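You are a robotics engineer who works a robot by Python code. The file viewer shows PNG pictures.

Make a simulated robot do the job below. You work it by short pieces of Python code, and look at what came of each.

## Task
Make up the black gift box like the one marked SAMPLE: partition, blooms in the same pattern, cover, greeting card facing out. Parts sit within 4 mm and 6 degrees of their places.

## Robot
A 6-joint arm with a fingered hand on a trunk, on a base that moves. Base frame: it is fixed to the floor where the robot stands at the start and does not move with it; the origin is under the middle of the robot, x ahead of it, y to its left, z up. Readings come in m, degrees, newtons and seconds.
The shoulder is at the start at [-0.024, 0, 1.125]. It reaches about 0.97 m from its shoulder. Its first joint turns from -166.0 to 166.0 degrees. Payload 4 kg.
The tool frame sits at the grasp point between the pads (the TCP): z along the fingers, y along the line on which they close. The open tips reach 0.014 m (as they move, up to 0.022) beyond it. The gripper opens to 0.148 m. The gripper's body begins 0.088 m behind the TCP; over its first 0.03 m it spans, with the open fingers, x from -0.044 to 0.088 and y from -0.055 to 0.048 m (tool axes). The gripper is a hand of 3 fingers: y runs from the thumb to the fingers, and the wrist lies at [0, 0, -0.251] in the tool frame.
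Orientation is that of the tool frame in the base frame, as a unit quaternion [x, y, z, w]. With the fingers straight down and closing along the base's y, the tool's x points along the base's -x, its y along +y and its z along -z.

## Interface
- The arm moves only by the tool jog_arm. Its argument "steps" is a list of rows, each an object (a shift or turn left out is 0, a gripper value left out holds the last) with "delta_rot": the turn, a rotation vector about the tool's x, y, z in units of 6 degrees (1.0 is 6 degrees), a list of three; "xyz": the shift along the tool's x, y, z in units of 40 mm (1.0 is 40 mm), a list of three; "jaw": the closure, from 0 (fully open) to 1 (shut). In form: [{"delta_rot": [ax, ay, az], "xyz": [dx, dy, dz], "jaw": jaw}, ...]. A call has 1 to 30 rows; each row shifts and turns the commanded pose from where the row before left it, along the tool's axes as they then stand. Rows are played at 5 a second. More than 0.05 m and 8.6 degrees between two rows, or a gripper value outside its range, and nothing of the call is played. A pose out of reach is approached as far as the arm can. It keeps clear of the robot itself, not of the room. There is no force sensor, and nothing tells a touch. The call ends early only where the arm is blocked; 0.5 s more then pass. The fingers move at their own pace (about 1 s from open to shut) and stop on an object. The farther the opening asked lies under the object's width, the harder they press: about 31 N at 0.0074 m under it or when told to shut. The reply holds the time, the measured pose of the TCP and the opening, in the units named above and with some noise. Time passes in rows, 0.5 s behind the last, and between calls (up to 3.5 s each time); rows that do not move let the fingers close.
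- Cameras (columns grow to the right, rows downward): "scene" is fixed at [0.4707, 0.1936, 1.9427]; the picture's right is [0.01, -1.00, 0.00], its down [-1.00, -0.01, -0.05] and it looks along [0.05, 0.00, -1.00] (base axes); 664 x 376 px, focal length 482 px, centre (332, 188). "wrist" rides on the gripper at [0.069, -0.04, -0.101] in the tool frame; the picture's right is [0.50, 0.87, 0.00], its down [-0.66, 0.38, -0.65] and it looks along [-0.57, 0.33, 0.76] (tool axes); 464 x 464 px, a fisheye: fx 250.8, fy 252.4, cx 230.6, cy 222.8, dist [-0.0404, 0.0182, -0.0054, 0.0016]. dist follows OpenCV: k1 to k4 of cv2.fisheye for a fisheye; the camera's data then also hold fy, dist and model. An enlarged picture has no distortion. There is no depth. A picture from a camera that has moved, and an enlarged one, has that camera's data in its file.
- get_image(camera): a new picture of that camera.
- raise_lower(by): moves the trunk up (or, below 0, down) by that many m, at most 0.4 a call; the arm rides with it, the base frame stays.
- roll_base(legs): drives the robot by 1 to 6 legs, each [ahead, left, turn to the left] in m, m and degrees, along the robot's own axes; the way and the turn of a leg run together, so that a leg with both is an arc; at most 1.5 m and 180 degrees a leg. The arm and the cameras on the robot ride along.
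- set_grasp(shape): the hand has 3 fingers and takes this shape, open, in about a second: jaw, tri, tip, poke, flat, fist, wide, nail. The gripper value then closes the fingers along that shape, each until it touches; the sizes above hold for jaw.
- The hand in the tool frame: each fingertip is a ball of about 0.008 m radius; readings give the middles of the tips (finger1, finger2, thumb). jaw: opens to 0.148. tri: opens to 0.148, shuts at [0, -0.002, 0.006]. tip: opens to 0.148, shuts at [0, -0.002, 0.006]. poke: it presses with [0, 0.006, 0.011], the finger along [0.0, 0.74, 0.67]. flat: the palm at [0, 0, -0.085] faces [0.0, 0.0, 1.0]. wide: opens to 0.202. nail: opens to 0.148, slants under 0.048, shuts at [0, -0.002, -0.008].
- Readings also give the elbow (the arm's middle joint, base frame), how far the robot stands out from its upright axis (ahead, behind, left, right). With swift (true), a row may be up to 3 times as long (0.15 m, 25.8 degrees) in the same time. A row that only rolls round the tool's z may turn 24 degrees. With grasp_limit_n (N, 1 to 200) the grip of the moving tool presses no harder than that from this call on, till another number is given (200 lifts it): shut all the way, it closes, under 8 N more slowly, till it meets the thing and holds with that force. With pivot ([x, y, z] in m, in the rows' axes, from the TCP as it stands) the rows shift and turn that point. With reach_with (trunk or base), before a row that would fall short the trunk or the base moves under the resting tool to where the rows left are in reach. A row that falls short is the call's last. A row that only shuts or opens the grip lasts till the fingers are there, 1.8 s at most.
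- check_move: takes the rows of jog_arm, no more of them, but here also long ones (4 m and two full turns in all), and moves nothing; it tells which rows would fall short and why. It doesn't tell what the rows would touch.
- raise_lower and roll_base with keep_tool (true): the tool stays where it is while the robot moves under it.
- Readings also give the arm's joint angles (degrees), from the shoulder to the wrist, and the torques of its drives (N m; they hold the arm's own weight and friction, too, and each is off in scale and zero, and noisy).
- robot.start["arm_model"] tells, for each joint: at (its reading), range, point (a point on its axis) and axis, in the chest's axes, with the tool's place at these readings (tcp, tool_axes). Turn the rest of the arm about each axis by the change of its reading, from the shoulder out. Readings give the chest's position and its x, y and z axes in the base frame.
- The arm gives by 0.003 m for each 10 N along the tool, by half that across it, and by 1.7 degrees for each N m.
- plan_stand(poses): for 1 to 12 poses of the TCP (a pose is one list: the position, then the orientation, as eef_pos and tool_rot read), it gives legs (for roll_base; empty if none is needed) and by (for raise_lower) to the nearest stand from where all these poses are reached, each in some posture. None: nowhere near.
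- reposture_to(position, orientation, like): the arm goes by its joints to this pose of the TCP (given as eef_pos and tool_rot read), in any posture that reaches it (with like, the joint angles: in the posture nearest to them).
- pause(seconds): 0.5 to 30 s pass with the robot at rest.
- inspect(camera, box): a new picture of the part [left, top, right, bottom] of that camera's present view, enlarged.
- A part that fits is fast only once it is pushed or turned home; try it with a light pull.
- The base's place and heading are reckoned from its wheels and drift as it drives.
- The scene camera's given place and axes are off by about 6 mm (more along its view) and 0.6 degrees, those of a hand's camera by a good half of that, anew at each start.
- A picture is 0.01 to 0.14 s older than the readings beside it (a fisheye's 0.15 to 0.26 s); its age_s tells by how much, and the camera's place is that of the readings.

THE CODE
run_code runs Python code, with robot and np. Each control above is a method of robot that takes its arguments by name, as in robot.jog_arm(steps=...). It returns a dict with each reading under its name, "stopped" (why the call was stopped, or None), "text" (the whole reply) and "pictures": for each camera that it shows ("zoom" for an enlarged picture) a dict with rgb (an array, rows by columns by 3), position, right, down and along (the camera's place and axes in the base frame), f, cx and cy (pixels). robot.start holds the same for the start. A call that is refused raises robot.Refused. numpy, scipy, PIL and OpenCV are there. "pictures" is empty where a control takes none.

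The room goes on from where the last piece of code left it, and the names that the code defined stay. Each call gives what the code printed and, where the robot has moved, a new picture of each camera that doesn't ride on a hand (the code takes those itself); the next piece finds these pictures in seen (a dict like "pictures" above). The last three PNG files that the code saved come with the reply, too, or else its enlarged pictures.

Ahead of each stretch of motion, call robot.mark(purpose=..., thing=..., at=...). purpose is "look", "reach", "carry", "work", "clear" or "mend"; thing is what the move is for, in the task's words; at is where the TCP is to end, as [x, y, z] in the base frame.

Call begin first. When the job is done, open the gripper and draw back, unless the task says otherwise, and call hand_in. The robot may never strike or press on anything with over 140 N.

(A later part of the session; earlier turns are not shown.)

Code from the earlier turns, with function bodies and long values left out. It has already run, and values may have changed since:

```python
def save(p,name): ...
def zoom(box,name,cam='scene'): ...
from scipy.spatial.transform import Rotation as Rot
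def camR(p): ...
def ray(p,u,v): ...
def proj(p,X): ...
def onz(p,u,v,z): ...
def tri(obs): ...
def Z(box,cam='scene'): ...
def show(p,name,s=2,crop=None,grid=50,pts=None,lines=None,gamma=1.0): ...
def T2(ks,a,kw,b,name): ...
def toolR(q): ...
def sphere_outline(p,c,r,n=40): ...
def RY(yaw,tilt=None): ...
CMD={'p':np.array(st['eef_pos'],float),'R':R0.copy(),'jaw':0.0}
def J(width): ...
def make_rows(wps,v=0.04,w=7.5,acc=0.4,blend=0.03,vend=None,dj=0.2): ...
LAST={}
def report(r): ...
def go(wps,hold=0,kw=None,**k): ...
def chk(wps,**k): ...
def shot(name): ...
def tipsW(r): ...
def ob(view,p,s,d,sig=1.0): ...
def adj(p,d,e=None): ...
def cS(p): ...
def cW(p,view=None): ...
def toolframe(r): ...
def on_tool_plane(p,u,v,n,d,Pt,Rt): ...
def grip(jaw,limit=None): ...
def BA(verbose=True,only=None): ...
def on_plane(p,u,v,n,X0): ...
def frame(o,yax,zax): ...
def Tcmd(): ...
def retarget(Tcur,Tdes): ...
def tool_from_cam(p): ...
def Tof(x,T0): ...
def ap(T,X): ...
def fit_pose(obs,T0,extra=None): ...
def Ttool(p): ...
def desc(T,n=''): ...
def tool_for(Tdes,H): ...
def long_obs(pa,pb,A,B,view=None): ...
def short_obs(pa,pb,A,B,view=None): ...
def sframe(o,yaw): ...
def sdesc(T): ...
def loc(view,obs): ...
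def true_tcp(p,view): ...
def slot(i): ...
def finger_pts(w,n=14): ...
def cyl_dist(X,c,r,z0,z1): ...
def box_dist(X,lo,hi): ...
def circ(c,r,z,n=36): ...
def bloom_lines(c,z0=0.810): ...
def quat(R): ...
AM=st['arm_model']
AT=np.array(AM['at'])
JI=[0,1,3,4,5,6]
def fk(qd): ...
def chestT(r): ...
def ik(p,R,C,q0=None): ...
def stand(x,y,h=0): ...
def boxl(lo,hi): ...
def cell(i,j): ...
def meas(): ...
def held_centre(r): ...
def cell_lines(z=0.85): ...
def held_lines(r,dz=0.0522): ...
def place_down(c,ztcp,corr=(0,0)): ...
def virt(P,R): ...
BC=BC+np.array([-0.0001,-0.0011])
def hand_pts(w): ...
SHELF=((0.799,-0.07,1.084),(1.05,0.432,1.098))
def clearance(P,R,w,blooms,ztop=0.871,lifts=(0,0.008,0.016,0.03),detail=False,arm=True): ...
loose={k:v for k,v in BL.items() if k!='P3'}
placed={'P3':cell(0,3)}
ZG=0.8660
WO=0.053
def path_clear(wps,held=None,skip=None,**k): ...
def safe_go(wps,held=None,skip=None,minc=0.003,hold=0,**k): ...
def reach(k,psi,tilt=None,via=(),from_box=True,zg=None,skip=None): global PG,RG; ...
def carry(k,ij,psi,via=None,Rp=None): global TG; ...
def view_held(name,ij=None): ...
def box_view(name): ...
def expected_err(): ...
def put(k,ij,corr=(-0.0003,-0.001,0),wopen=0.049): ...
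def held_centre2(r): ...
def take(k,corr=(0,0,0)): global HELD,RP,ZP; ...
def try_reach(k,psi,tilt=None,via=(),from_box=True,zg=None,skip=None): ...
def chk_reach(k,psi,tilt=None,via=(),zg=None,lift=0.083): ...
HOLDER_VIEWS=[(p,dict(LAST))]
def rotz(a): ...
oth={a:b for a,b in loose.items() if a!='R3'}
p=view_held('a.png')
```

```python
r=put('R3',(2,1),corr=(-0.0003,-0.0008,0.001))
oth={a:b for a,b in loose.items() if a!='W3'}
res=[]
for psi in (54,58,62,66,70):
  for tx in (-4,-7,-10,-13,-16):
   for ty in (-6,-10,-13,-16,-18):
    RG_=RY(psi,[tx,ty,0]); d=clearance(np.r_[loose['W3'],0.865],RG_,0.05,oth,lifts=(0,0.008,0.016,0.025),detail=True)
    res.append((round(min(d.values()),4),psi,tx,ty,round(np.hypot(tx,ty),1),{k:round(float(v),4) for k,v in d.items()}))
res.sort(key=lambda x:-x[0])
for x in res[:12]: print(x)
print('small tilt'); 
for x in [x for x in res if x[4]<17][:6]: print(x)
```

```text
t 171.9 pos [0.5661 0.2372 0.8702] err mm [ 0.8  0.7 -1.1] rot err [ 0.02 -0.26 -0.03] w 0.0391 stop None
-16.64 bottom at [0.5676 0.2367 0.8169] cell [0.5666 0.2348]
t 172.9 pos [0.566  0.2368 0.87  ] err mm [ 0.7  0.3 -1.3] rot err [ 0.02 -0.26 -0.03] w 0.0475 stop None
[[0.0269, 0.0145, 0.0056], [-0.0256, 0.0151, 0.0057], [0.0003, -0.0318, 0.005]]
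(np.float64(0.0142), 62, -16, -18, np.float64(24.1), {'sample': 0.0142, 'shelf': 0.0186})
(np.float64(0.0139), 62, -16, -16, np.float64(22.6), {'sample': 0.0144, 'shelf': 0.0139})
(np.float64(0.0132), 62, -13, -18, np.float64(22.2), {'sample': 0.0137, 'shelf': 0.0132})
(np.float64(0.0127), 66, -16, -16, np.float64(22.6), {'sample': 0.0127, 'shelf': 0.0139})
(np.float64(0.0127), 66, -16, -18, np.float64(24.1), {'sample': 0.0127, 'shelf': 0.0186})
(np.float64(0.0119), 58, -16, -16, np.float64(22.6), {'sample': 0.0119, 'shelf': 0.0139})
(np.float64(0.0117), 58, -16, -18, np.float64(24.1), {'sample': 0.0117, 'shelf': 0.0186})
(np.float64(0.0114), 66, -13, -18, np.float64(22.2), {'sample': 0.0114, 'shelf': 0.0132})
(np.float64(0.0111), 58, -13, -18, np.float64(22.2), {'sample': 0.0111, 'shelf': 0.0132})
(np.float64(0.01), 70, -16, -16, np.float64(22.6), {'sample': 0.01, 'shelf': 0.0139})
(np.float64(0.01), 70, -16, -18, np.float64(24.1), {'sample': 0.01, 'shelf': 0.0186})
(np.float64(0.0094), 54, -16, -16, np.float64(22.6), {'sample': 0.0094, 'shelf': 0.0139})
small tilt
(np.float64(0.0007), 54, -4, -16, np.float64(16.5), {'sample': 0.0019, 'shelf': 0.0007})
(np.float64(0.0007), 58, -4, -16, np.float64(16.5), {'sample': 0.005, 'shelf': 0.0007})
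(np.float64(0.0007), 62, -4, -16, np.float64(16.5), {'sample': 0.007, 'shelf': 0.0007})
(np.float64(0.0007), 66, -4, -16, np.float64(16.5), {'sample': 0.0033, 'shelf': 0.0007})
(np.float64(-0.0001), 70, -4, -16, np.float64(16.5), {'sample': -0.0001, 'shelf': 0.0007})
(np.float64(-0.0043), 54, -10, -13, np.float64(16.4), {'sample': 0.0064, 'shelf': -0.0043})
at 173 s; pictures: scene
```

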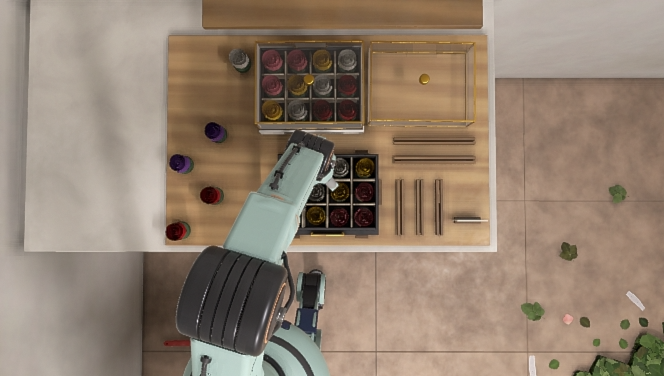

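```python
loose['W3']=np.array([0.8157,0.412])
for psi,tilt in ((62,[-8,-17.5,0]),(62,[-10,-17,0]),(63,[-9,-18,0])):
    RG_=RY(psi,tilt); PG_=np.r_[loose['W3'],0.865]; PG_[:2]-=(RG_@[0,0,0.006])[:2]; ax=RG_[:,2]
    wp=[(CMD['p']+[0,0,0.045],),((0.60,0.39,0.94),RY(54,np.array(tilt)*0.5)),((0.70,0.435,0.93),RG_,J(0.051)),(PG_-ax*0.05,),(PG_-ax*0.026,)]
    print(psi,tilt,path_clear(wp,None,'R3',v=0.045,w=8,blend=0.022,acc=0.34))
    for s in (0.05,0.026,0.015,0.008,0): print('  ',s,{k:round(float(v),4) for k,v in clearance(PG_-ax*s,RG_,0.051,{'W3':loose['W3']},lifts=(0,),detail=True).items()})
    rows,_=make_rows(wp+[(PG_,)],v=0.045,w=8,blend=0.022,acc=0.34); print(len(rows),robot.check_move(steps=rows)['text'][:250])
    for a in (-10,0,5,10,15,20,30):
        Rp=rotz(a)@RG_; T=np.r_[cell(0,0),0.870]; T[:2]-=(Rp@[0,0,0.006])[:2]
        tips=np.array([[0.0225,0.013,0.006],[-0.0225,0.013,0.006],[0,-0.027,0.006]])@Rp.T+T
        print('   a',a,{k:round(float(v),4) for k,v in clearance(T,Rp,0.049,placed,0.876,detail=True).items() if v<0.03},np.round(tips-np.r_[cell(0,0),0],4).tolist())
```

```text
62 [-8, -17.5, 0] ((0.0075, 'W2*', 0), 12)
   0.05 {'W3': 0.0295, 'sample': 0.0185, 'shelf': 0.0175}
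   0.026 {'W3': 0.0115, 'sample': 0.0139, 'shelf': 0.0156}
   0.015 {'W3': 0.0073, 'sample': 0.0121, 'shelf': 0.0162}
   0.008 {'W3': 0.0038, 'sample': 0.0108, 'shelf': 0.0152}
   0 {'W3': 0.0041, 'sample': 0.0094, 'shelf': 0.0152}
13 every row is in reach
fingertips at the last pose, as now bent (base frame): [[0.817, 0.443, 0.854], [0.839, 0.397, 0.869], [0.788, 0.397, 0.852]]
   a -10 {'Y2': 0.0105, 'W2': 0.0146} [[0.0059, 0.0251, 0.8611], [0.0181, -0.0166, 0.8728], [-0.0249, -0.0089, 0.8589]]
   a 0 {'Y2': 0.0162, 'W2': 0.0157} [[0.0014, 0.0257, 0.8611], [0.0207, -0.0132, 0.8728], [-0.023, -0.0131, 0.8589]]
   a 5 {'Y2': 0.0163, 'W2': 0.0168} [[-0.0008, 0.0258, 0.8611], [0.0218, -0.0113, 0.8728], [-0.0218, -0.015, 0.8589]]
   a 10 {'Y2': 0.0134, 'W2': 0.0183} [[-0.0031, 0.0256, 0.8611], [0.0227, -0.0094, 0.8728], [-0.0204, -0.0169, 0.8589]]
   a 15 {'Y2': 0.0104, 'W2': 0.0202} [[-0.0053, 0.0252, 0.8611], [0.0234, -0.0074, 0.8728], [-0.0188, -0.0186, 0.8589]]
   a 20 {'Y2': 0.0075, 'W2': 0.0223} [[-0.0075, 0.0247, 0.8611], [0.024, -0.0053, 0.8728], [-0.0172, -0.0201, 0.8589]]
   a 30 {'Y2': 0.0009, 'W2': 0.0271} [[-0.0116, 0.023, 0.8611], [0.0245, -0.001, 0.8728], [-0.0134, -0.0228, 0.8589]]
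62 [-10, -17, 0] ((0.0075, 'W2*', 0), 12)
   0.05 {'W3': 0.0296, 'sample': 0.0211, 'shelf': 0.0179}
   0.026 {'W3': 0.0116, 'sample': 0.0164, 'shelf': 0.016}
   0.015 {'W3': 0.0074, 'sample': 0.0142, 'shelf': 0.0166}
   0.008 {'W3': 0.0039, 'sample': 0.0129, 'shelf': 0.0156}
   0 {'W3': 0.0039, 'sample': 0.0115, 'shelf': 0.0156}
13 every row is in reach
fingertips at the last pose, as now bent (base frame): [[0.817, 0.443, 0.853], [0.839, 0.398, 0.869], [0.788, 0.397, 0.852]]
   a -10 {'Y2': 0.0109, 'W2': 0.0149} [[0.006, 0.0249, 0.8602], [0.0182, -0.0164, 0.8731], [-0.025, -0.0089, 0.8596]]
   a 0 {'Y2': 0.0166, 'W2': 0.0161} [[0.0015, 0.0256, 0.8602], [0.0207, -0.013, 0.8731], [-0.0231, -0.0131, 0.8596]]
   a 5 {'Y2': 0.0164, 'W2': 0.0173} [[-0.0007, 0.0256, 0.8602], [0.0218, -0.0111, 0.8731], [-0.0219, -0.0151, 0.8596]]
   a 10 {'Y2': 0.0134, 'W2': 0.0188} [[-0.0029, 0.0255, 0.8602], [0.0227, -0.0092, 0.8731], [-0.0205, -0.0169, 0.8596]]
   a 15 {'Y2': 0.0104, 'W2': 0.0207} [[-0.0051, 0.0251, 0.8602], [0.0234, -0.0072, 0.8731], [-0.0189, -0.0186, 0.8596]]
   a 20 {'Y2': 0.0075, 'W2': 0.0228} [[-0.0073, 0.0246, 0.8602], [0.0239, -0.0051, 0.8731], [-0.0173, -0.0202, 0.8596]]
   a 30 {'Y2': 0.0012, 'W2': 0.0277} [[-0.0115, 0.0229, 0.8602], [0.0244, -0.0009, 0.8731], [-0.0135, -0.0229, 0.8596]]
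63 [-9, -18, 0] ((0.0075, 'W2*', 0), 12)
   0.05 {'W3': 0.0294, 'sample': 0.0204, 'shelf': 0.0203}
   0.026 {'W3': 0.0115, 'sample': 0.0147, 'shelf': 0.0183}
   0.015 {'W3': 0.0075, 'sample': 0.0125, 'shelf': 0.0191}
   0.008 {'W3': 0.0039, 'sample': 0.0111, 'shelf': 0.0181}
   0 {'W3': 0.0039, 'sample': 0.0096, 'shelf': 0.0179}
13 every row is in reach
fingertips at the last pose, as now bent (base frame): [[0.817, 0.443, 0.854], [0.839, 0.397, 0.869], [0.788, 0.397, 0.852]]
   a -10 {'Y2': 0.0101, 'W2': 0.015} [[0.0064, 0.0249, 0.8608], [0.0177, -0.0168, 0.8733], [-0.025, -0.0085, 0.8588]]
   a 0 {'Y2': 0.0158, 'W2': 0.0159} [[0.0019, 0.0257, 0.8608], [0.0204, -0.0134, 0.8733], [-0.0232, -0.0127, 0.8588]]
   a 5 {'Y2': 0.0168, 'W2': 0.017} [[-0.0003, 0.0257, 0.8608], [0.0215, -0.0116, 0.8733], [-0.022, -0.0147, 0.8588]]
   a 10 {'Y2': 0.0139, 'W2': 0.0184} [[-0.0026, 0.0256, 0.8608], [0.0224, -0.0097, 0.8733], [-0.0206, -0.0165, 0.8588]]
   a 15 {'Y2': 0.0109, 'W2': 0.0202} [[-0.0048, 0.0253, 0.8608], [0.0232, -0.0077, 0.8733], [-0.0191, -0.0183, 0.8588]]
   a 20 {'Y2': 0.008, 'W2': 0.0222} [[-0.007, 0.0248, 0.8608], [0.0238, -0.0057, 0.8733], [-0.0174, -0.0199, 0.8588]]
   a 30 {'Y2': 0.0017, 'W2': 0.0269} [[-0.0112, 0.0232, 0.8608], [0.0244, -0.0014, 0.8733], [-0.0137, -0.0226, 0.8588]]
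at 173 s; pictures: scene
```

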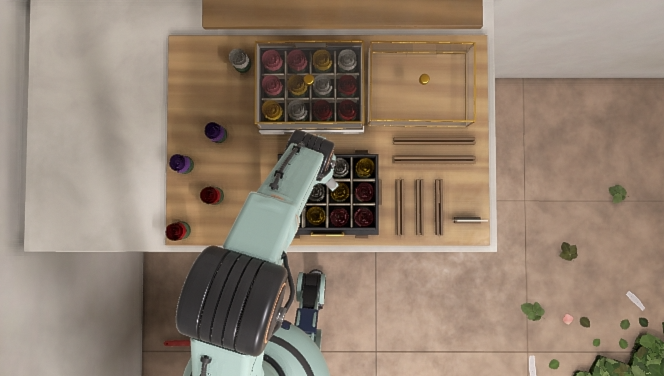

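```python
tilt=np.array([-8.5,-16.2,0]); RG=RY(62,tilt); PG=np.r_[loose['W3'],0.865]; PG[:2]-=(RG@[0,0,0.006])[:2]; ax=RG[:,2]
robot.mark(purpose='reach',thing='white bloom',at=PG.tolist())
wp=[(CMD['p']+[0,0,0.045],),((0.60,0.39,0.94),RY(54,tilt*0.5)),((0.70,0.435,0.93),RG,J(0.051)),(PG-ax*0.05+[-0.004,0.002,0],),(PG-ax*0.026+[0,0.001,0],)]
r=safe_go(wp,v=0.045,w=8,blend=0.022,acc=0.3,hold=1,skip='R3')
box_view('a.png')
p=Z([110,60,360,310],'wrist')
show(cW(p),'b.png',2,lines=[circ(loose[k],0.019,0.869) for k in ('W3',)]+[circ(loose[k],0.021,0.811) for k in ('W3',)],gamma=0.7)
q=Z([150,0,290,110]); show(cS(q),'c.png',1.5)
```

```text
clearance (0.0073, 'W2*', 0) rows 12
t 175.8 pos [0.807  0.4173 0.8878] err mm [ 0.2 -0.4 -1.9] rot err [0.01 0.07 0.03] w 0.0493 stop None
at 176 s; pictures: scene, a.png, b.png, c.png
```

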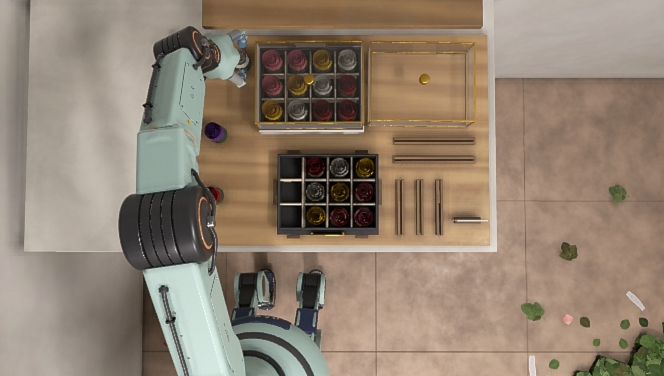

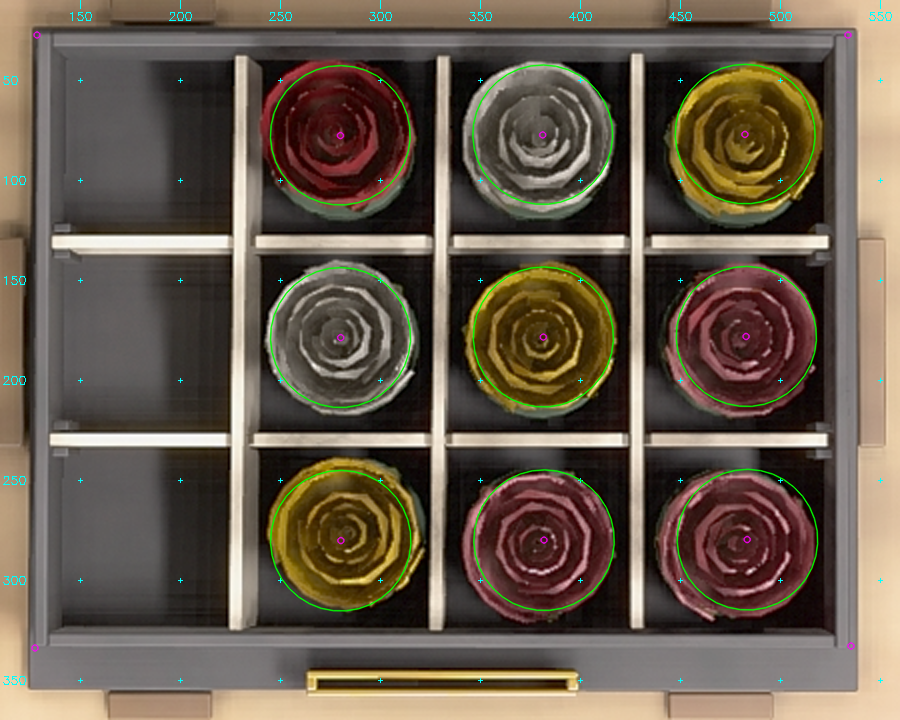

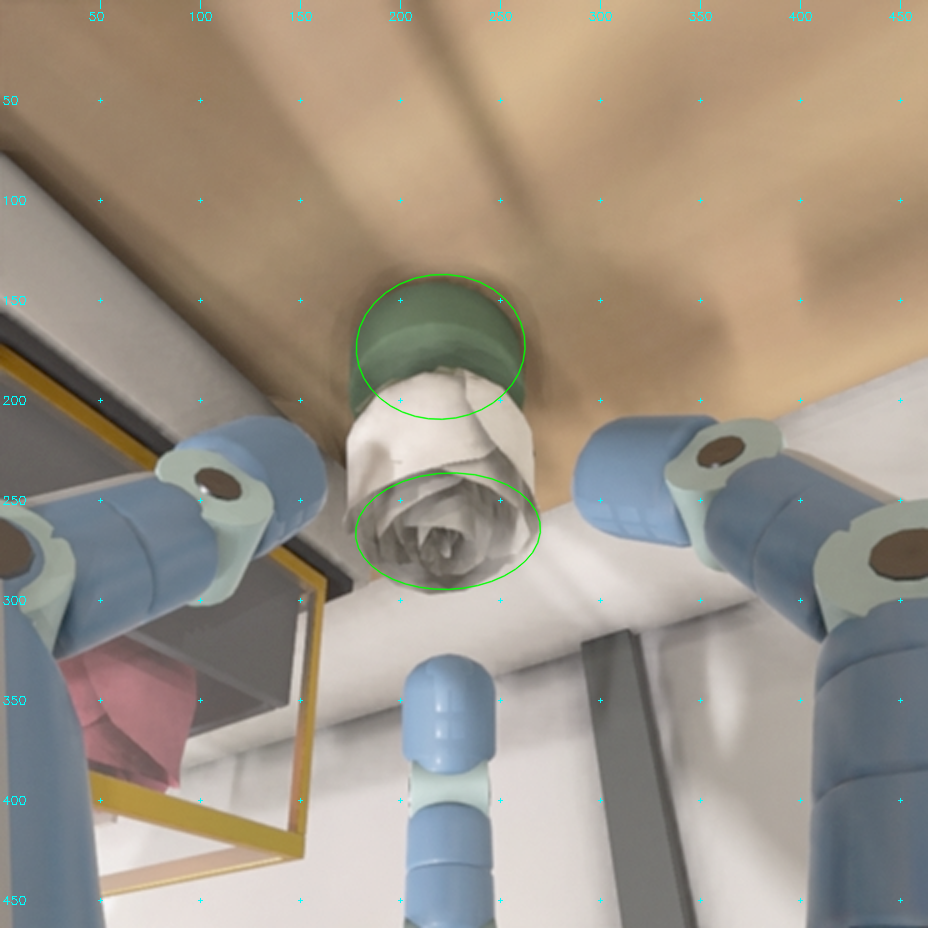

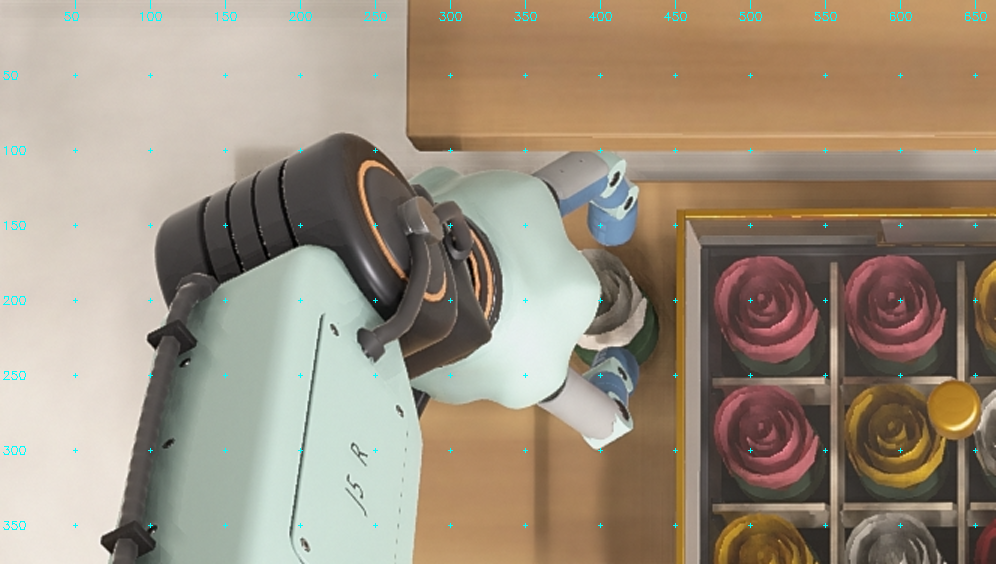

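```python
def chest(r):
    C=np.eye(4); C[:3,:3]=np.array(r['chest axes']).T; C[:3,3]=r['chest position']; return C
def wrist_axis(qd,C):
    T=np.eye(4)
    for i in JI:
        a=np.array(AM['axis'][i]); a/=np.linalg.norm(a); pt=np.array(AM['point'][i])
        if i==5: return (C@T@np.r_[pt,1])[:3],(C@T)[:3,:3]@a
        R=Rot.from_rotvec(a*np.radians(qd[i]-AT[i])).as_matrix(); M=np.eye(4); M[:3,:3]=R; M[:3,3]=pt-R@pt; T=T@M
def housing(W,a,rad=0.036,h=(-0.043,0.043)):
    u=np.cross(a,[0,0,1]); u/=np.linalg.norm(u); v=np.cross(a,u); t=np.linspace(0,2*np.pi,60)
    return [W+a*s+rad*(np.outer(np.cos(t),u)+np.outer(np.sin(t),v)) for s in np.linspace(*h,5)]
C=chest(LAST); qd=np.array(LAST['joint angles']); print((C@fk(qd))[:3,3],meas())
W,a=wrist_axis(qd,C); P,R=toolframe(LAST); print(W,P-0.251*R[:,2],a)
W=P-0.251*R[:,2]; H=housing(W,a); print('gap now',box_dist(np.concatenate(H),*SHELF).min())
q2,e=ik(PG,RG,C,qd); _,a2=wrist_axis(q2,C); H2=housing(PG-0.251*RG[:,2],a2); print('gap at grasp',box_dist(np.concatenate(H2),*SHELF).min(),e)
sh=[np.array([[1.0,0.432,z],[0.799,0.432,z],[0.799,0.2,z]]) for z in (1.084,1.098)]
q=Z([150,0,250,75]); show(cS(q),'c.png',1.6,lines=[H[0],H[-1]]+sh)
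```

```text
[0.8073 0.4176 0.8885] [0.807  0.4173 0.8878]
[0.7377 0.4534 1.1265] [0.7375 0.4538 1.1262] [-0.3442  0.9085 -0.2372]
gap now 0.024724370741501783
gap at grasp 0.008038807664423725 2.7431213537216233e-13
at 176 s; pictures: c.png
```

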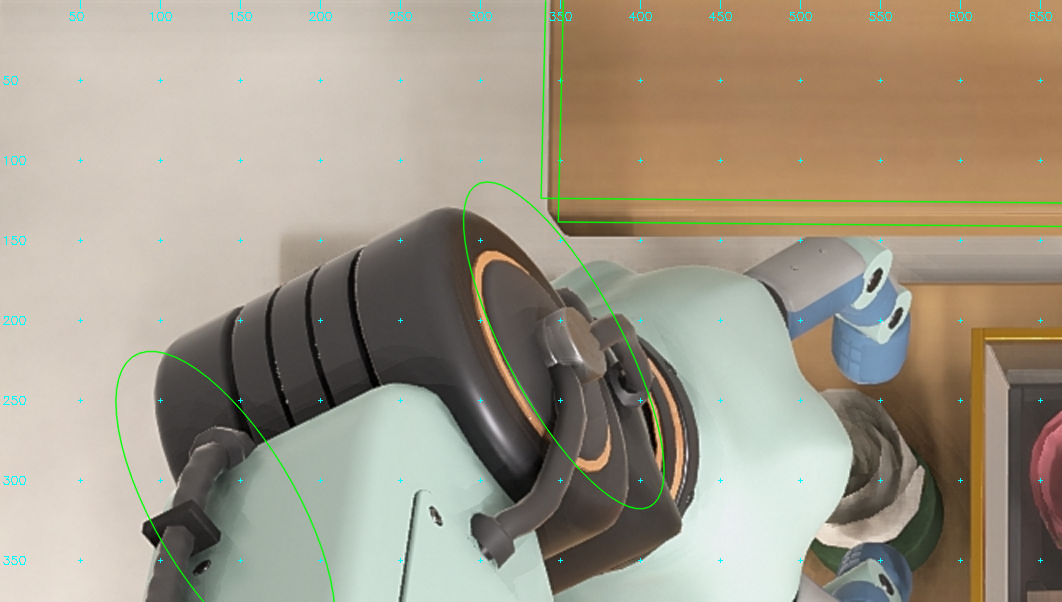

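```python
BC=BC+np.array([0.0005,0.0001])
d=PG+np.array([0.0005,-0.0008,0.0003])-expected_err()-CMD['p']; p0=CMD['p'].copy()
go([(p0+d*[0.75,0.75,0.55],),(p0+d,)],v=0.014,acc=0.5,blend=0.004)
r=grip(1.0,6)
P,RP=toolframe(r); o=held_centre2(r)+[0,0,0.006]; cw=P+RP@o
HELD=RP.T@(np.r_[cw[:2],0.811]-P); ZP=P[2]; print('bloom at',cw,'planned',loose['W3'],'held',HELD)
p=view_held('a.png')
```

```text
t 176.9 pos [0.8143 0.4116 0.8644] err mm [-0.7 -0.7 -1.3] rot err [0.11 0.02 0.05] w 0.0493 stop None
t 177.9 pos [0.8146 0.412  0.8642] err mm [-0.4 -0.3 -1.5] rot err [0.11 0.02 0.05] w 0.0387 stop None
[[0.0243, 0.0147, 0.0061], [-0.023, 0.0143, 0.0061], [0.0006, -0.028, 0.006]]
bloom at [0.817  0.4109 0.8588] planned [0.8157 0.412 ] held [ 0.0117 -0.0079  0.0514]
at 178 s; pictures: scene, a.png
```

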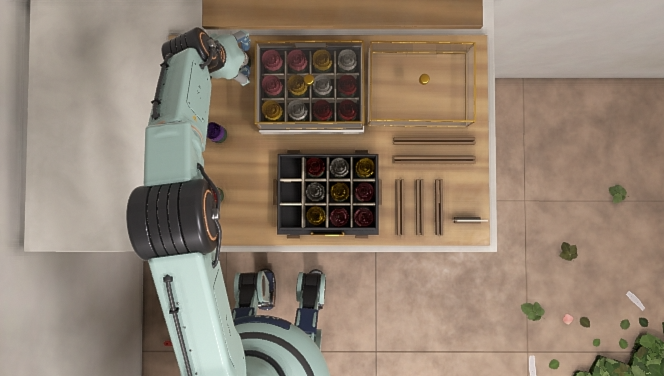

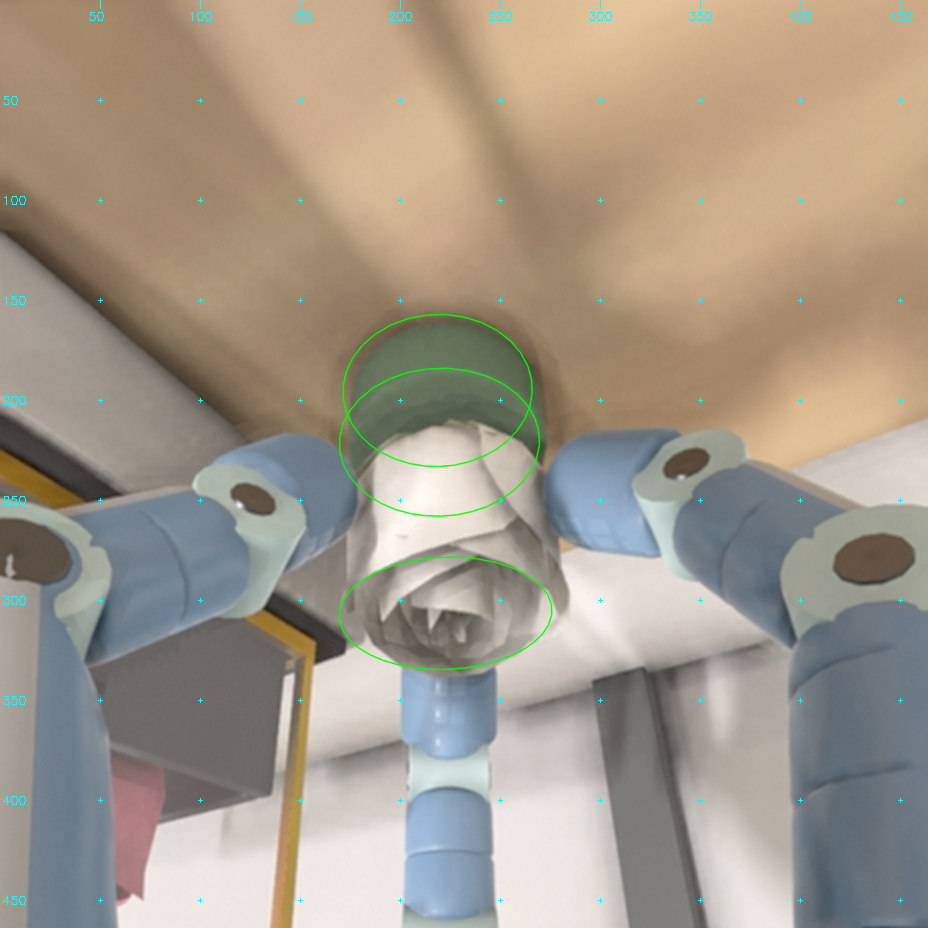

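```python
loose.pop('W3')
HELD=HELD+RP.T@np.array([0,0.001,0])
RPL=rotz(13)@RG
p0=CMD['p'].copy()
r=carry('W3',(0,0),49,via=[(p0-ax*0.03+[-0.002,0.002,0],),((0.745,0.435,0.946),),((0.60,0.41,0.946),)],Rp=RPL)
p=view_held('a.png'); HOLDER_VIEWS.append((p,dict(LAST)))
```

```text
clearance (0.0097, 'held-box', 14) rows 15
Traceback (most recent call last):
  File "code105", line 5, in <module>
    r=carry('W3',(0,0),49,via=[(p0-ax*0.03+[-0.002,0.002,0],),((0.745,0.435,0.946),),((0.60,0.41,0.946),)],Rp=RPL)
  File "code79", line 48, in carry
    return safe_go(wp,held=HELD,v=0.04,w=7,blend=0.018,acc=0.3,hold=1)
  File "code79", line 24, in safe_go
    assert 'every row is in reach' in t_,t_
           ^^^^^^^^^^^^^^^^^^^^^^^^^^^^^
AssertionError: would fall short: row 13, 14 (row 13: joint 3 at its end (1 is at the shoulder); short by 0.009 m and 1.0 degrees; the last pose is in reach with the trunk moved by -0.05 m; with reach_with the robot looks for a place from which the rows are in reach)
at 178 s; pictures: scene
```

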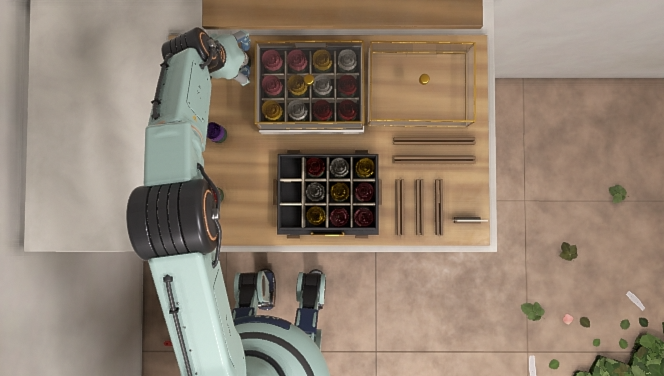

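```python
C=chest(LAST); qd=np.array(LAST['joint angles'])
def tip_drop(T,Rp,ij,w=0.038):
    "how far above the target the hand must stay so that no fingertip ball enters wall or partition"
    s=(w-0.038)*0.5
    tips=np.array([[0.0228+s*0.87,0.013+s*0.5,0.006],[-0.0228-s*0.87,0.013+s*0.5,0.006],[0,-0.0275-s,0.006]])@Rp.T+T; c=cell(*ij); out=[]
    for t in tips:
        need=-1
        for axn,sg in ((0,1),(0,-1),(1,1),(1,-1)):
            wall=(axn==0 and ((sg<0 and ij[0]==0) or (sg>0 and ij[0]==2))) or (axn==1 and ((sg>0 and ij[1]==0) or (sg<0 and ij[1]==3)))
            dd=(0.026 if not wall else 0.0262)-sg*(t[axn]-c[axn]); top=0.8534 if wall else 0.850
            if dd<0.008: need=max(need,top+np.sqrt(0.008**2-max(dd,0)**2)-t[2])
        out.append(round(need,4))
    return out
for a in range(-150,151,10):
    Rp=rotz(a)@RG; T=np.r_[cell(0,0),0.8161]-Rp@HELD
    q0=np.array([20,10,0,130,0,40,qd[6]-a]); qa,e=ik(T,Rp,C,q0); qb,e2=ik(T+[0,0,0.07],Rp,C,qa)
    cl=min(clearance(T,Rp,0.049,placed,0.876,detail=True).values())
    print(a,'cl %.4f'%cl,np.round(qa,0),round(e,1),'elbow up',round(qb[3]),tip_drop(T,Rp,(0,0)),tip_drop(T,Rp,(0,0),0.047))
```

```text
-150 cl -0.0013 [  9.  28.   0. 122.  -4.  41. 116.] 0.0 elbow up 121 [np.float64(-0.003), np.float64(-0.0106), np.float64(0.0024)] [np.float64(-0.0014), np.float64(-0.0118), np.float64(0.0035)]
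-140 cl -0.0027 [  7.  27.   0. 122.  -8.  40. 111.] 0.0 elbow up 122 [np.float64(-0.005), np.float64(-0.0106), np.float64(0.0027)] [np.float64(-0.0018), np.float64(-0.0118), np.float64(0.0035)]
-130 cl -0.0008 [  6.  27.   0. 124. -12.  39. 107.] 0.0 elbow up 123 [np.float64(-0.006), np.float64(-0.0108), np.float64(0.0027)] [np.float64(-0.0023), np.float64(-0.0118), np.float64(0.0035)]
-120 cl 0.0042 [  4.  26.   0. 125. -17.  37. 103.] 0.0 elbow up 124 [np.float64(-0.0033), np.float64(-0.0114), np.float64(0.0027)] [np.float64(-0.0014), np.float64(-0.0118), np.float64(0.0035)]
-110 cl 0.0110 [  2.  25.   0. 127. -22.  35.  99.] 0.0 elbow up 126 [np.float64(-0.0024), np.float64(-0.0132), np.float64(0.0027)] [np.float64(-0.0014), np.float64(-0.0123), np.float64(0.0035)]
-100 cl 0.0091 [  1.  25.   0. 129. -27.  33.  95.] 0.0 elbow up 128 [np.float64(-0.0021), -1, np.float64(0.0027)] [np.float64(-0.0014), np.float64(-0.0145), np.float64(0.0035)]
-90 cl 0.0036 [ -0.  24.   0. 131. -33.  31.  92.] 0.0 elbow up 130 [np.float64(-0.002), np.float64(-0.0163), np.float64(0.0024)] [np.float64(-0.0014), np.float64(-0.0155), np.float64(0.0035)]
-80 cl -0.0012 [ -1.  23.   0. 133. -40.  28.  90.] 0.0 elbow up 133 [np.float64(-0.002), np.float64(-0.0147), np.float64(0.0012)] [np.float64(-0.0014), np.float64(-0.0152), np.float64(0.0034)]
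-70 cl -0.0051 [ -1.  22.   0. 136. -48.  25.  89.] 0.0 elbow up 135 [np.float64(-0.0022), np.float64(-0.0141), np.float64(0.0011)] [np.float64(-0.0014), np.float64(-0.0152), np.float64(0.0033)]
-60 cl -0.0072 [ -2.  21.   0. 138. -57.  22.  88.] 0.0 elbow up 138 [np.float64(-0.003), np.float64(-0.0139), np.float64(0.0024)] [np.float64(-0.0014), np.float64(-0.0152), np.float64(0.0035)]
-50 cl -0.0071 [ -1.  20.   0. 141. -68.  20.  89.] 0.0 elbow up 140 [np.float64(-0.005), np.float64(-0.0139), np.float64(0.0027)] [np.float64(-0.0018), np.float64(-0.0152), np.float64(0.0035)]
-40 cl -0.0046 [ -1.  19.   0. 143. -81.  17.  92.] 0.0 elbow up 143 [np.float64(-0.003), np.float64(-0.0141), np.float64(0.0027)] [np.float64(0.001), np.float64(-0.0152), np.float64(0.0035)]
-30 cl -0.0006 [  1.  19.   0. 145. -98.  15.  97.] 0.0 elbow up 145 [np.float64(0.0), np.float64(-0.0147), np.float64(0.0027)] [np.float64(0.002), np.float64(-0.0152), np.float64(0.0035)]
-20 cl 0.0044 [   3.   18.    0.  147. -115.   14.  103.] 1.5 elbow up 147 [np.float64(0.001), np.float64(-0.0164), np.float64(0.0027)] [np.float64(0.002), np.float64(-0.0156), np.float64(0.0035)]
-10 cl 0.0099 [  5.  18.   0. 147.  52. -12. -76.] 8.2 elbow up 147 [np.float64(0.0013), -1, np.float64(0.0027)] [np.float64(0.002), np.float64(-0.0173), np.float64(0.0035)]
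0 cl 0.0149 [  8.  18.   0. 147.  33. -10. -69.] 12.8 elbow up 147 [np.float64(0.0014), np.float64(-0.0163), np.float64(0.0024)] [np.float64(0.002), np.float64(-0.0155), np.float64(0.0035)]
10 cl 0.0131 [ 11.  18.   0. 147.   5.  -9. -54.] 15.2 elbow up 147 [np.float64(0.0013), np.float64(-0.0147), np.float64(0.0012)] [np.float64(0.002), np.float64(-0.0152), np.float64(0.0034)]
20 cl 0.0070 [ 14.  18.   0. 147. -24. -10. -38.] 15.1 elbow up 147 [np.float64(0.0011), np.float64(-0.0141), np.float64(-0.0022)] [np.float64(0.002), np.float64(-0.0152), np.float64(0.0016)]
30 cl 0.0003 [ 17.  18.   0. 147. -45. -12. -30.] 12.5 elbow up 147 [np.float64(0.0003), np.float64(-0.0139), np.float64(-0.0009)] [np.float64(0.002), np.float64(-0.0152), np.float64(0.0001)]
40 cl -0.0074 [ 20.  19.   0. 147. -59. -14. -28.] 7.6 elbow up 147 [np.float64(-0.0019), np.float64(-0.0139), np.float64(-0.0007)] [np.float64(0.0015), np.float64(-0.0152), np.float64(0.0001)]
50 cl -0.0153 [  22.   19.    0.  147.  111.   17. -210.] 0.9 elbow up 146 [np.float64(-0.003), np.float64(-0.0141), np.float64(-0.0007)] [np.float64(0.001), np.float64(-0.0152), np.float64(0.0001)]
60 cl -0.0187 [  24.   19.    0.  145.   97.   18. -207.] 0.0 elbow up 145 [np.float64(0.0), np.float64(-0.0147), np.float64(-0.0007)] [np.float64(0.002), np.float64(-0.0152), np.float64(0.0001)]
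70 cl -0.0187 [  25.   20.    0.  143.   83.   20. -204.] 0.0 elbow up 142 [np.float64(0.001), np.float64(-0.0164), np.float64(-0.0007)] [np.float64(0.002), np.float64(-0.0156), np.float64(0.0001)]
80 cl -0.0158 [  26.   21.    0.  141.   71.   22. -203.] 0.0 elbow up 140 [np.float64(0.0013), -1, np.float64(-0.0007)] [np.float64(0.002), np.float64(-0.014), np.float64(0.0001)]
90 cl -0.0108 [  26.   22.    0.  138.   61.   25. -203.] 0.0 elbow up 138 [np.float64(0.0014), np.float64(-0.0131), np.float64(-0.0009)] [np.float64(0.002), np.float64(-0.0122), np.float64(0.0001)]
100 cl -0.0022 [  26.   23.    0.  136.   53.   27. -204.] 0.0 elbow up 135 [np.float64(0.0013), np.float64(-0.0114), np.float64(-0.0021)] [np.float64(0.002), np.float64(-0.0118), np.float64(-0.0)]
110 cl -0.0054 [  25.   24.    0.  133.   45.   30. -206.] 0.0 elbow up 133 [np.float64(0.0011), np.float64(-0.0108), np.float64(-0.0022)] [np.float64(0.002), np.float64(-0.0118), np.float64(-0.0)]
120 cl -0.0047 [  24.   24.    0.  131.   38.   32. -208.] 0.0 elbow up 130 [np.float64(0.0003), np.float64(-0.0106), np.float64(-0.0009)] [np.float64(0.002), np.float64(-0.0118), np.float64(0.0001)]
130 cl -0.0006 [  23.   25.    0.  129.   32.   35. -211.] 0.0 elbow up 128 [np.float64(-0.0019), np.float64(-0.0106), np.float64(-0.0007)] [np.float64(0.0015), np.float64(-0.0118), np.float64(0.0001)]
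140 cl -0.0002 [  22.   26.    0.  127.   27.   37. -214.] 0.0 elbow up 126 [np.float64(-0.006), np.float64(-0.0108), np.float64(-0.0007)] [np.float64(-0.0013), np.float64(-0.0118), np.float64(0.0001)]
150 cl -0.0080 [  20.   27.    0.  125.   22.   38. -218.] 0.0 elbow up 124 [np.float64(-0.0033), np.float64(-0.0114), np.float64(-0.0007)] [np.float64(-0.0014), np.float64(-0.0118), np.float64(0.0001)]
at 178 s; pictures: none, as the robot has not moved
```

```python
def untilt(Rp,deg):
    z=Rp[:,2]; axr=np.cross(z,[0,0,-1.]); axr/=np.linalg.norm(axr); return Rot.from_rotvec(axr*np.radians(deg)).as_matrix()@Rp
for a in (-114,-111,-108,-105,-102):
  for u in (0,2.5,4):
    Rp=untilt(rotz(a)@RG,u); T=np.r_[cell(0,0),0.8161+0.0205*np.sin(np.radians(u))]-Rp@HELD
    d=clearance(T,Rp,0.048,placed,0.876,detail=True)
    print(a,u,{k:round(float(v),4) for k,v in d.items() if v<0.02},[float(x) for x in tip_drop(T,Rp,(0,0))],[float(x) for x in tip_drop(T,Rp,(0,0),0.047)])
for ij in ((1,0),(2,0)):
  pl=dict(placed); pl['W3']=cell(0,0)
  if ij==(2,0): pl['R1']=cell(1,0)
  print(ij,[(psi,round(float(min(clearance(np.r_[cell(*ij),0.871],RY(psi),0.049,pl,0.876,detail=True).values())),4)) for psi in range(120,200,7)])
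for k in ('R1','R2'):
  print(k,[(psi,round(float(min(clearance(np.r_[loose[k],ZG],RY(psi),WO,{a:b for a,b in loose.items() if a!=k},detail=True).values())),4)) for psi in range(120,200,15)])
```

```text
-114 0 {'Y2': 0.0171, 'W2': 0.0083} [-0.0026, -0.0123, 0.0027] [-0.0014, -0.012, 0.0035]
-114 2.5 {'Y2': 0.0171, 'W2': 0.0076} [-0.0048, -0.0109, 0.0012] [-0.0028, -0.0114, 0.0018]
-114 4 {'Y2': 0.0171, 'W2': 0.0073} [-0.0063, -0.0103, 0.0003] [-0.0038, -0.0111, 0.0009]
-111 0 {'Y2': 0.0154, 'W2': 0.0104} [-0.0024, -0.0129, 0.0027] [-0.0014, -0.0122, 0.0035]
-111 2.5 {'Y2': 0.0152, 'W2': 0.0095} [-0.0044, -0.0113, 0.0012] [-0.0028, -0.0114, 0.0018]
-111 4 {'Y2': 0.0152, 'W2': 0.0091} [-0.0057, -0.0106, 0.0003] [-0.0037, -0.0111, 0.0009]
-108 0 {'Y2': 0.0137, 'W2': 0.0126} [-0.0023, -0.0139, 0.0027] [-0.0014, -0.0125, 0.0035]
-108 2.5 {'Y2': 0.0134, 'W2': 0.0115} [-0.0041, -0.0118, 0.0012] [-0.0028, -0.0116, 0.0018]
-108 4 {'Y2': 0.0133, 'W2': 0.0109} [-0.0053, -0.011, 0.0002] [-0.0036, -0.0111, 0.0009]
-105 0 {'Y2': 0.012, 'W2': 0.0149} [-0.0022, -0.0154, 0.0027] [-0.0014, -0.013, 0.0035]
-105 2.5 {'Y2': 0.0115, 'W2': 0.0135} [-0.0039, -0.0126, 0.0011] [-0.0028, -0.0118, 0.0018]
-105 4 {'Y2': 0.0113, 'W2': 0.0128} [-0.005, -0.0116, 0.0002] [-0.0036, -0.0113, 0.0009]
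-102 0 {'Y2': 0.0103, 'W2': 0.0172} [-0.0021, -1.0, 0.0027] [-0.0014, -0.0138, 0.0035]
-102 2.5 {'Y2': 0.0097, 'W2': 0.0156} [-0.0038, -0.0138, 0.0011] [-0.0028, -0.0123, 0.0018]
-102 4 {'Y2': 0.0094, 'W2': 0.0147} [-0.0048, -0.0125, 0.0001] [-0.0036, -0.0116, 0.0009]
(1, 0) [(120, -0.0131), (127, -0.0129), (134, -0.0112), (141, -0.0084), (148, -0.0039), (155, 0.0009), (162, 0.0037), (169, 0.0039), (176, -0.0006), (183, -0.0054), (190, -0.0093), (197, -0.0118)]
(2, 0) [(120, -0.0131), (127, -0.0129), (134, -0.0112), (141, -0.0084), (148, -0.0039), (155, 0.0009), (162, 0.0037), (169, 0.0039), (176, -0.0006), (183, -0.0054), (190, -0.0093), (197, -0.0118)]
R1 [(120, 0.0277), (135, 0.0332), (150, 0.0365), (165, 0.0443), (180, 0.0456), (195, 0.0352)]
R2 [(120, 0.0548), (135, 0.0635), (150, 0.052), (165, 0.042), (180, 0.0352), (195, 0.0332)]
at 178 s; pictures: none, as the robot has not moved
```

```python
RPL=untilt(rotz(-106)@RG,4); p0=CMD['p'].copy()
TG=np.r_[cell(0,0),0.8161+0.0014]-RPL@HELD
robot.mark(purpose='carry',thing='white bloom into its cell',at=TG.tolist())
wp=[(p0-ax*0.03+[-0.002,0.002,0],),((0.745,0.437,0.948),),((0.60,0.425,0.948),rotz(-50)@RG),(TG+[0.001,0.001,0.076],RPL),(TG+[0.001,0.001,0.047],)]
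r=safe_go(wp,held=HELD,v=0.04,w=8.2,blend=0.018,acc=0.3,hold=1)
p=view_held('a.png'); HOLDER_VIEWS.append((p,dict(LAST)))
```

```text
clearance (0.0109, 'shelf', 0) rows 19
t 182.3 pos [0.4545 0.2886 0.9167] err mm [-1.2 -0.3 -1. ] rot err [ 0.3  -0.07  0.01] w 0.0394 stop None
at 182 s; pictures: scene, a.png
```

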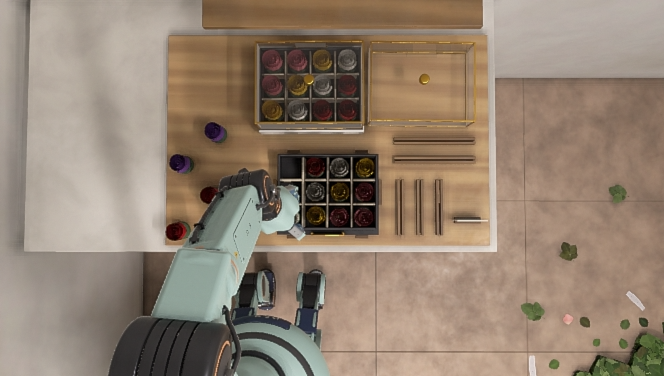

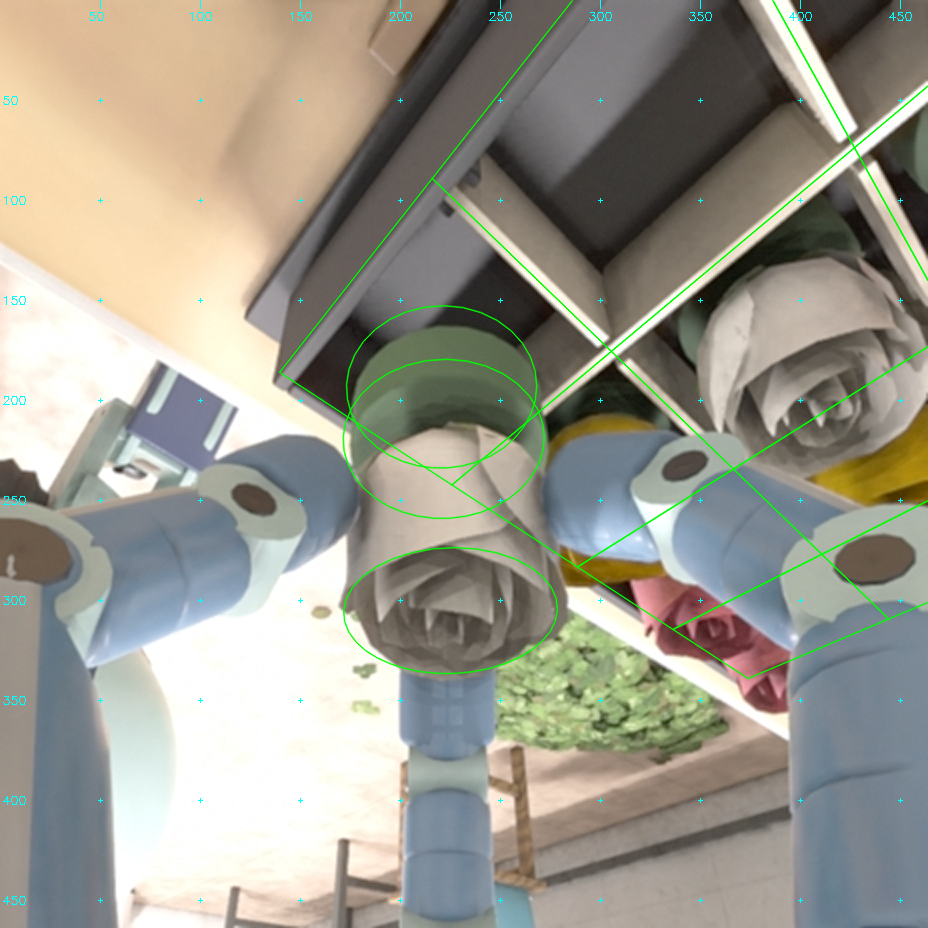

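```python
r=put('W3',(0,0),corr=(0.0002,0.0,0.0005),wopen=0.05)
p=view_held('a.png')
print(try_reach('R1',165,skip='W3'))
```

```text
t 183.7 pos [0.4557 0.2872 0.8722] err mm [-0.3 -0.9  0.3] rot err [ 0.41 -0.06 -0.  ] w 0.0394 stop None
-13.95 bottom at [0.4574 0.288  0.819 ] cell [0.4563 0.2883]
t 185.0 pos [0.4558 0.2874 0.872 ] err mm [-0.2 -0.7  0.1] rot err [ 0.31 -0.06  0.12] w 0.047 stop None
[[0.0285, 0.0172, 0.0058], [-0.0278, 0.0172, 0.0054], [0.0, -0.0284, 0.0041]]
((0.0108, 'R1', 7), 8)
at 185 s; pictures: scene, a.png
```

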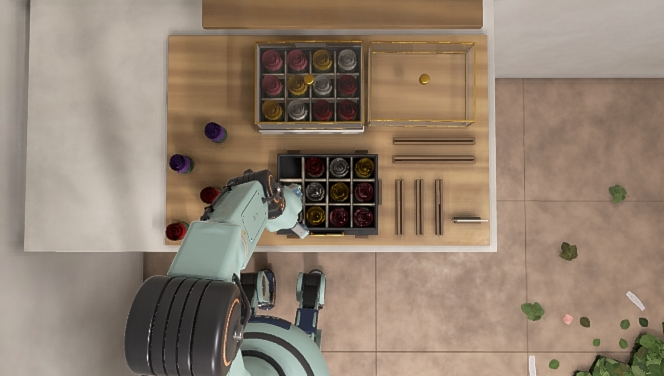

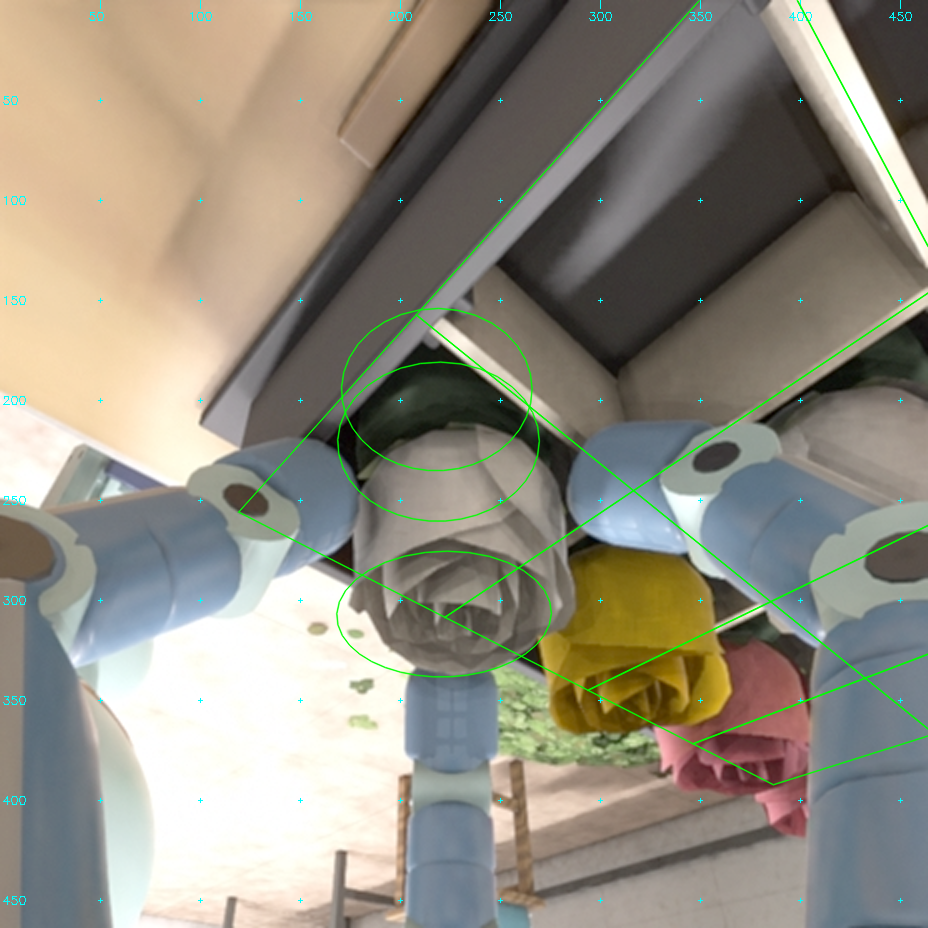

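```python
r=reach('R1',165,skip='W3')
box_view('a.png')
p=Z([110,60,360,310],'wrist')
show(cW(p),'b.png',2,lines=[circ(loose[k],0.019,0.869) for k in ('R1',)]+[circ(loose[k],0.021,0.811) for k in ('R1',)],gamma=0.7)
```

```text
clearance (0.0108, 'R1', 7) rows 8
t 187.0 pos [0.5013 0.4716 0.8887] err mm [-0.5 -0.2 -1.3] rot err [-0.03  0.23  0.06] w 0.0512 stop None
at 187 s; pictures: scene, a.png, b.png
```

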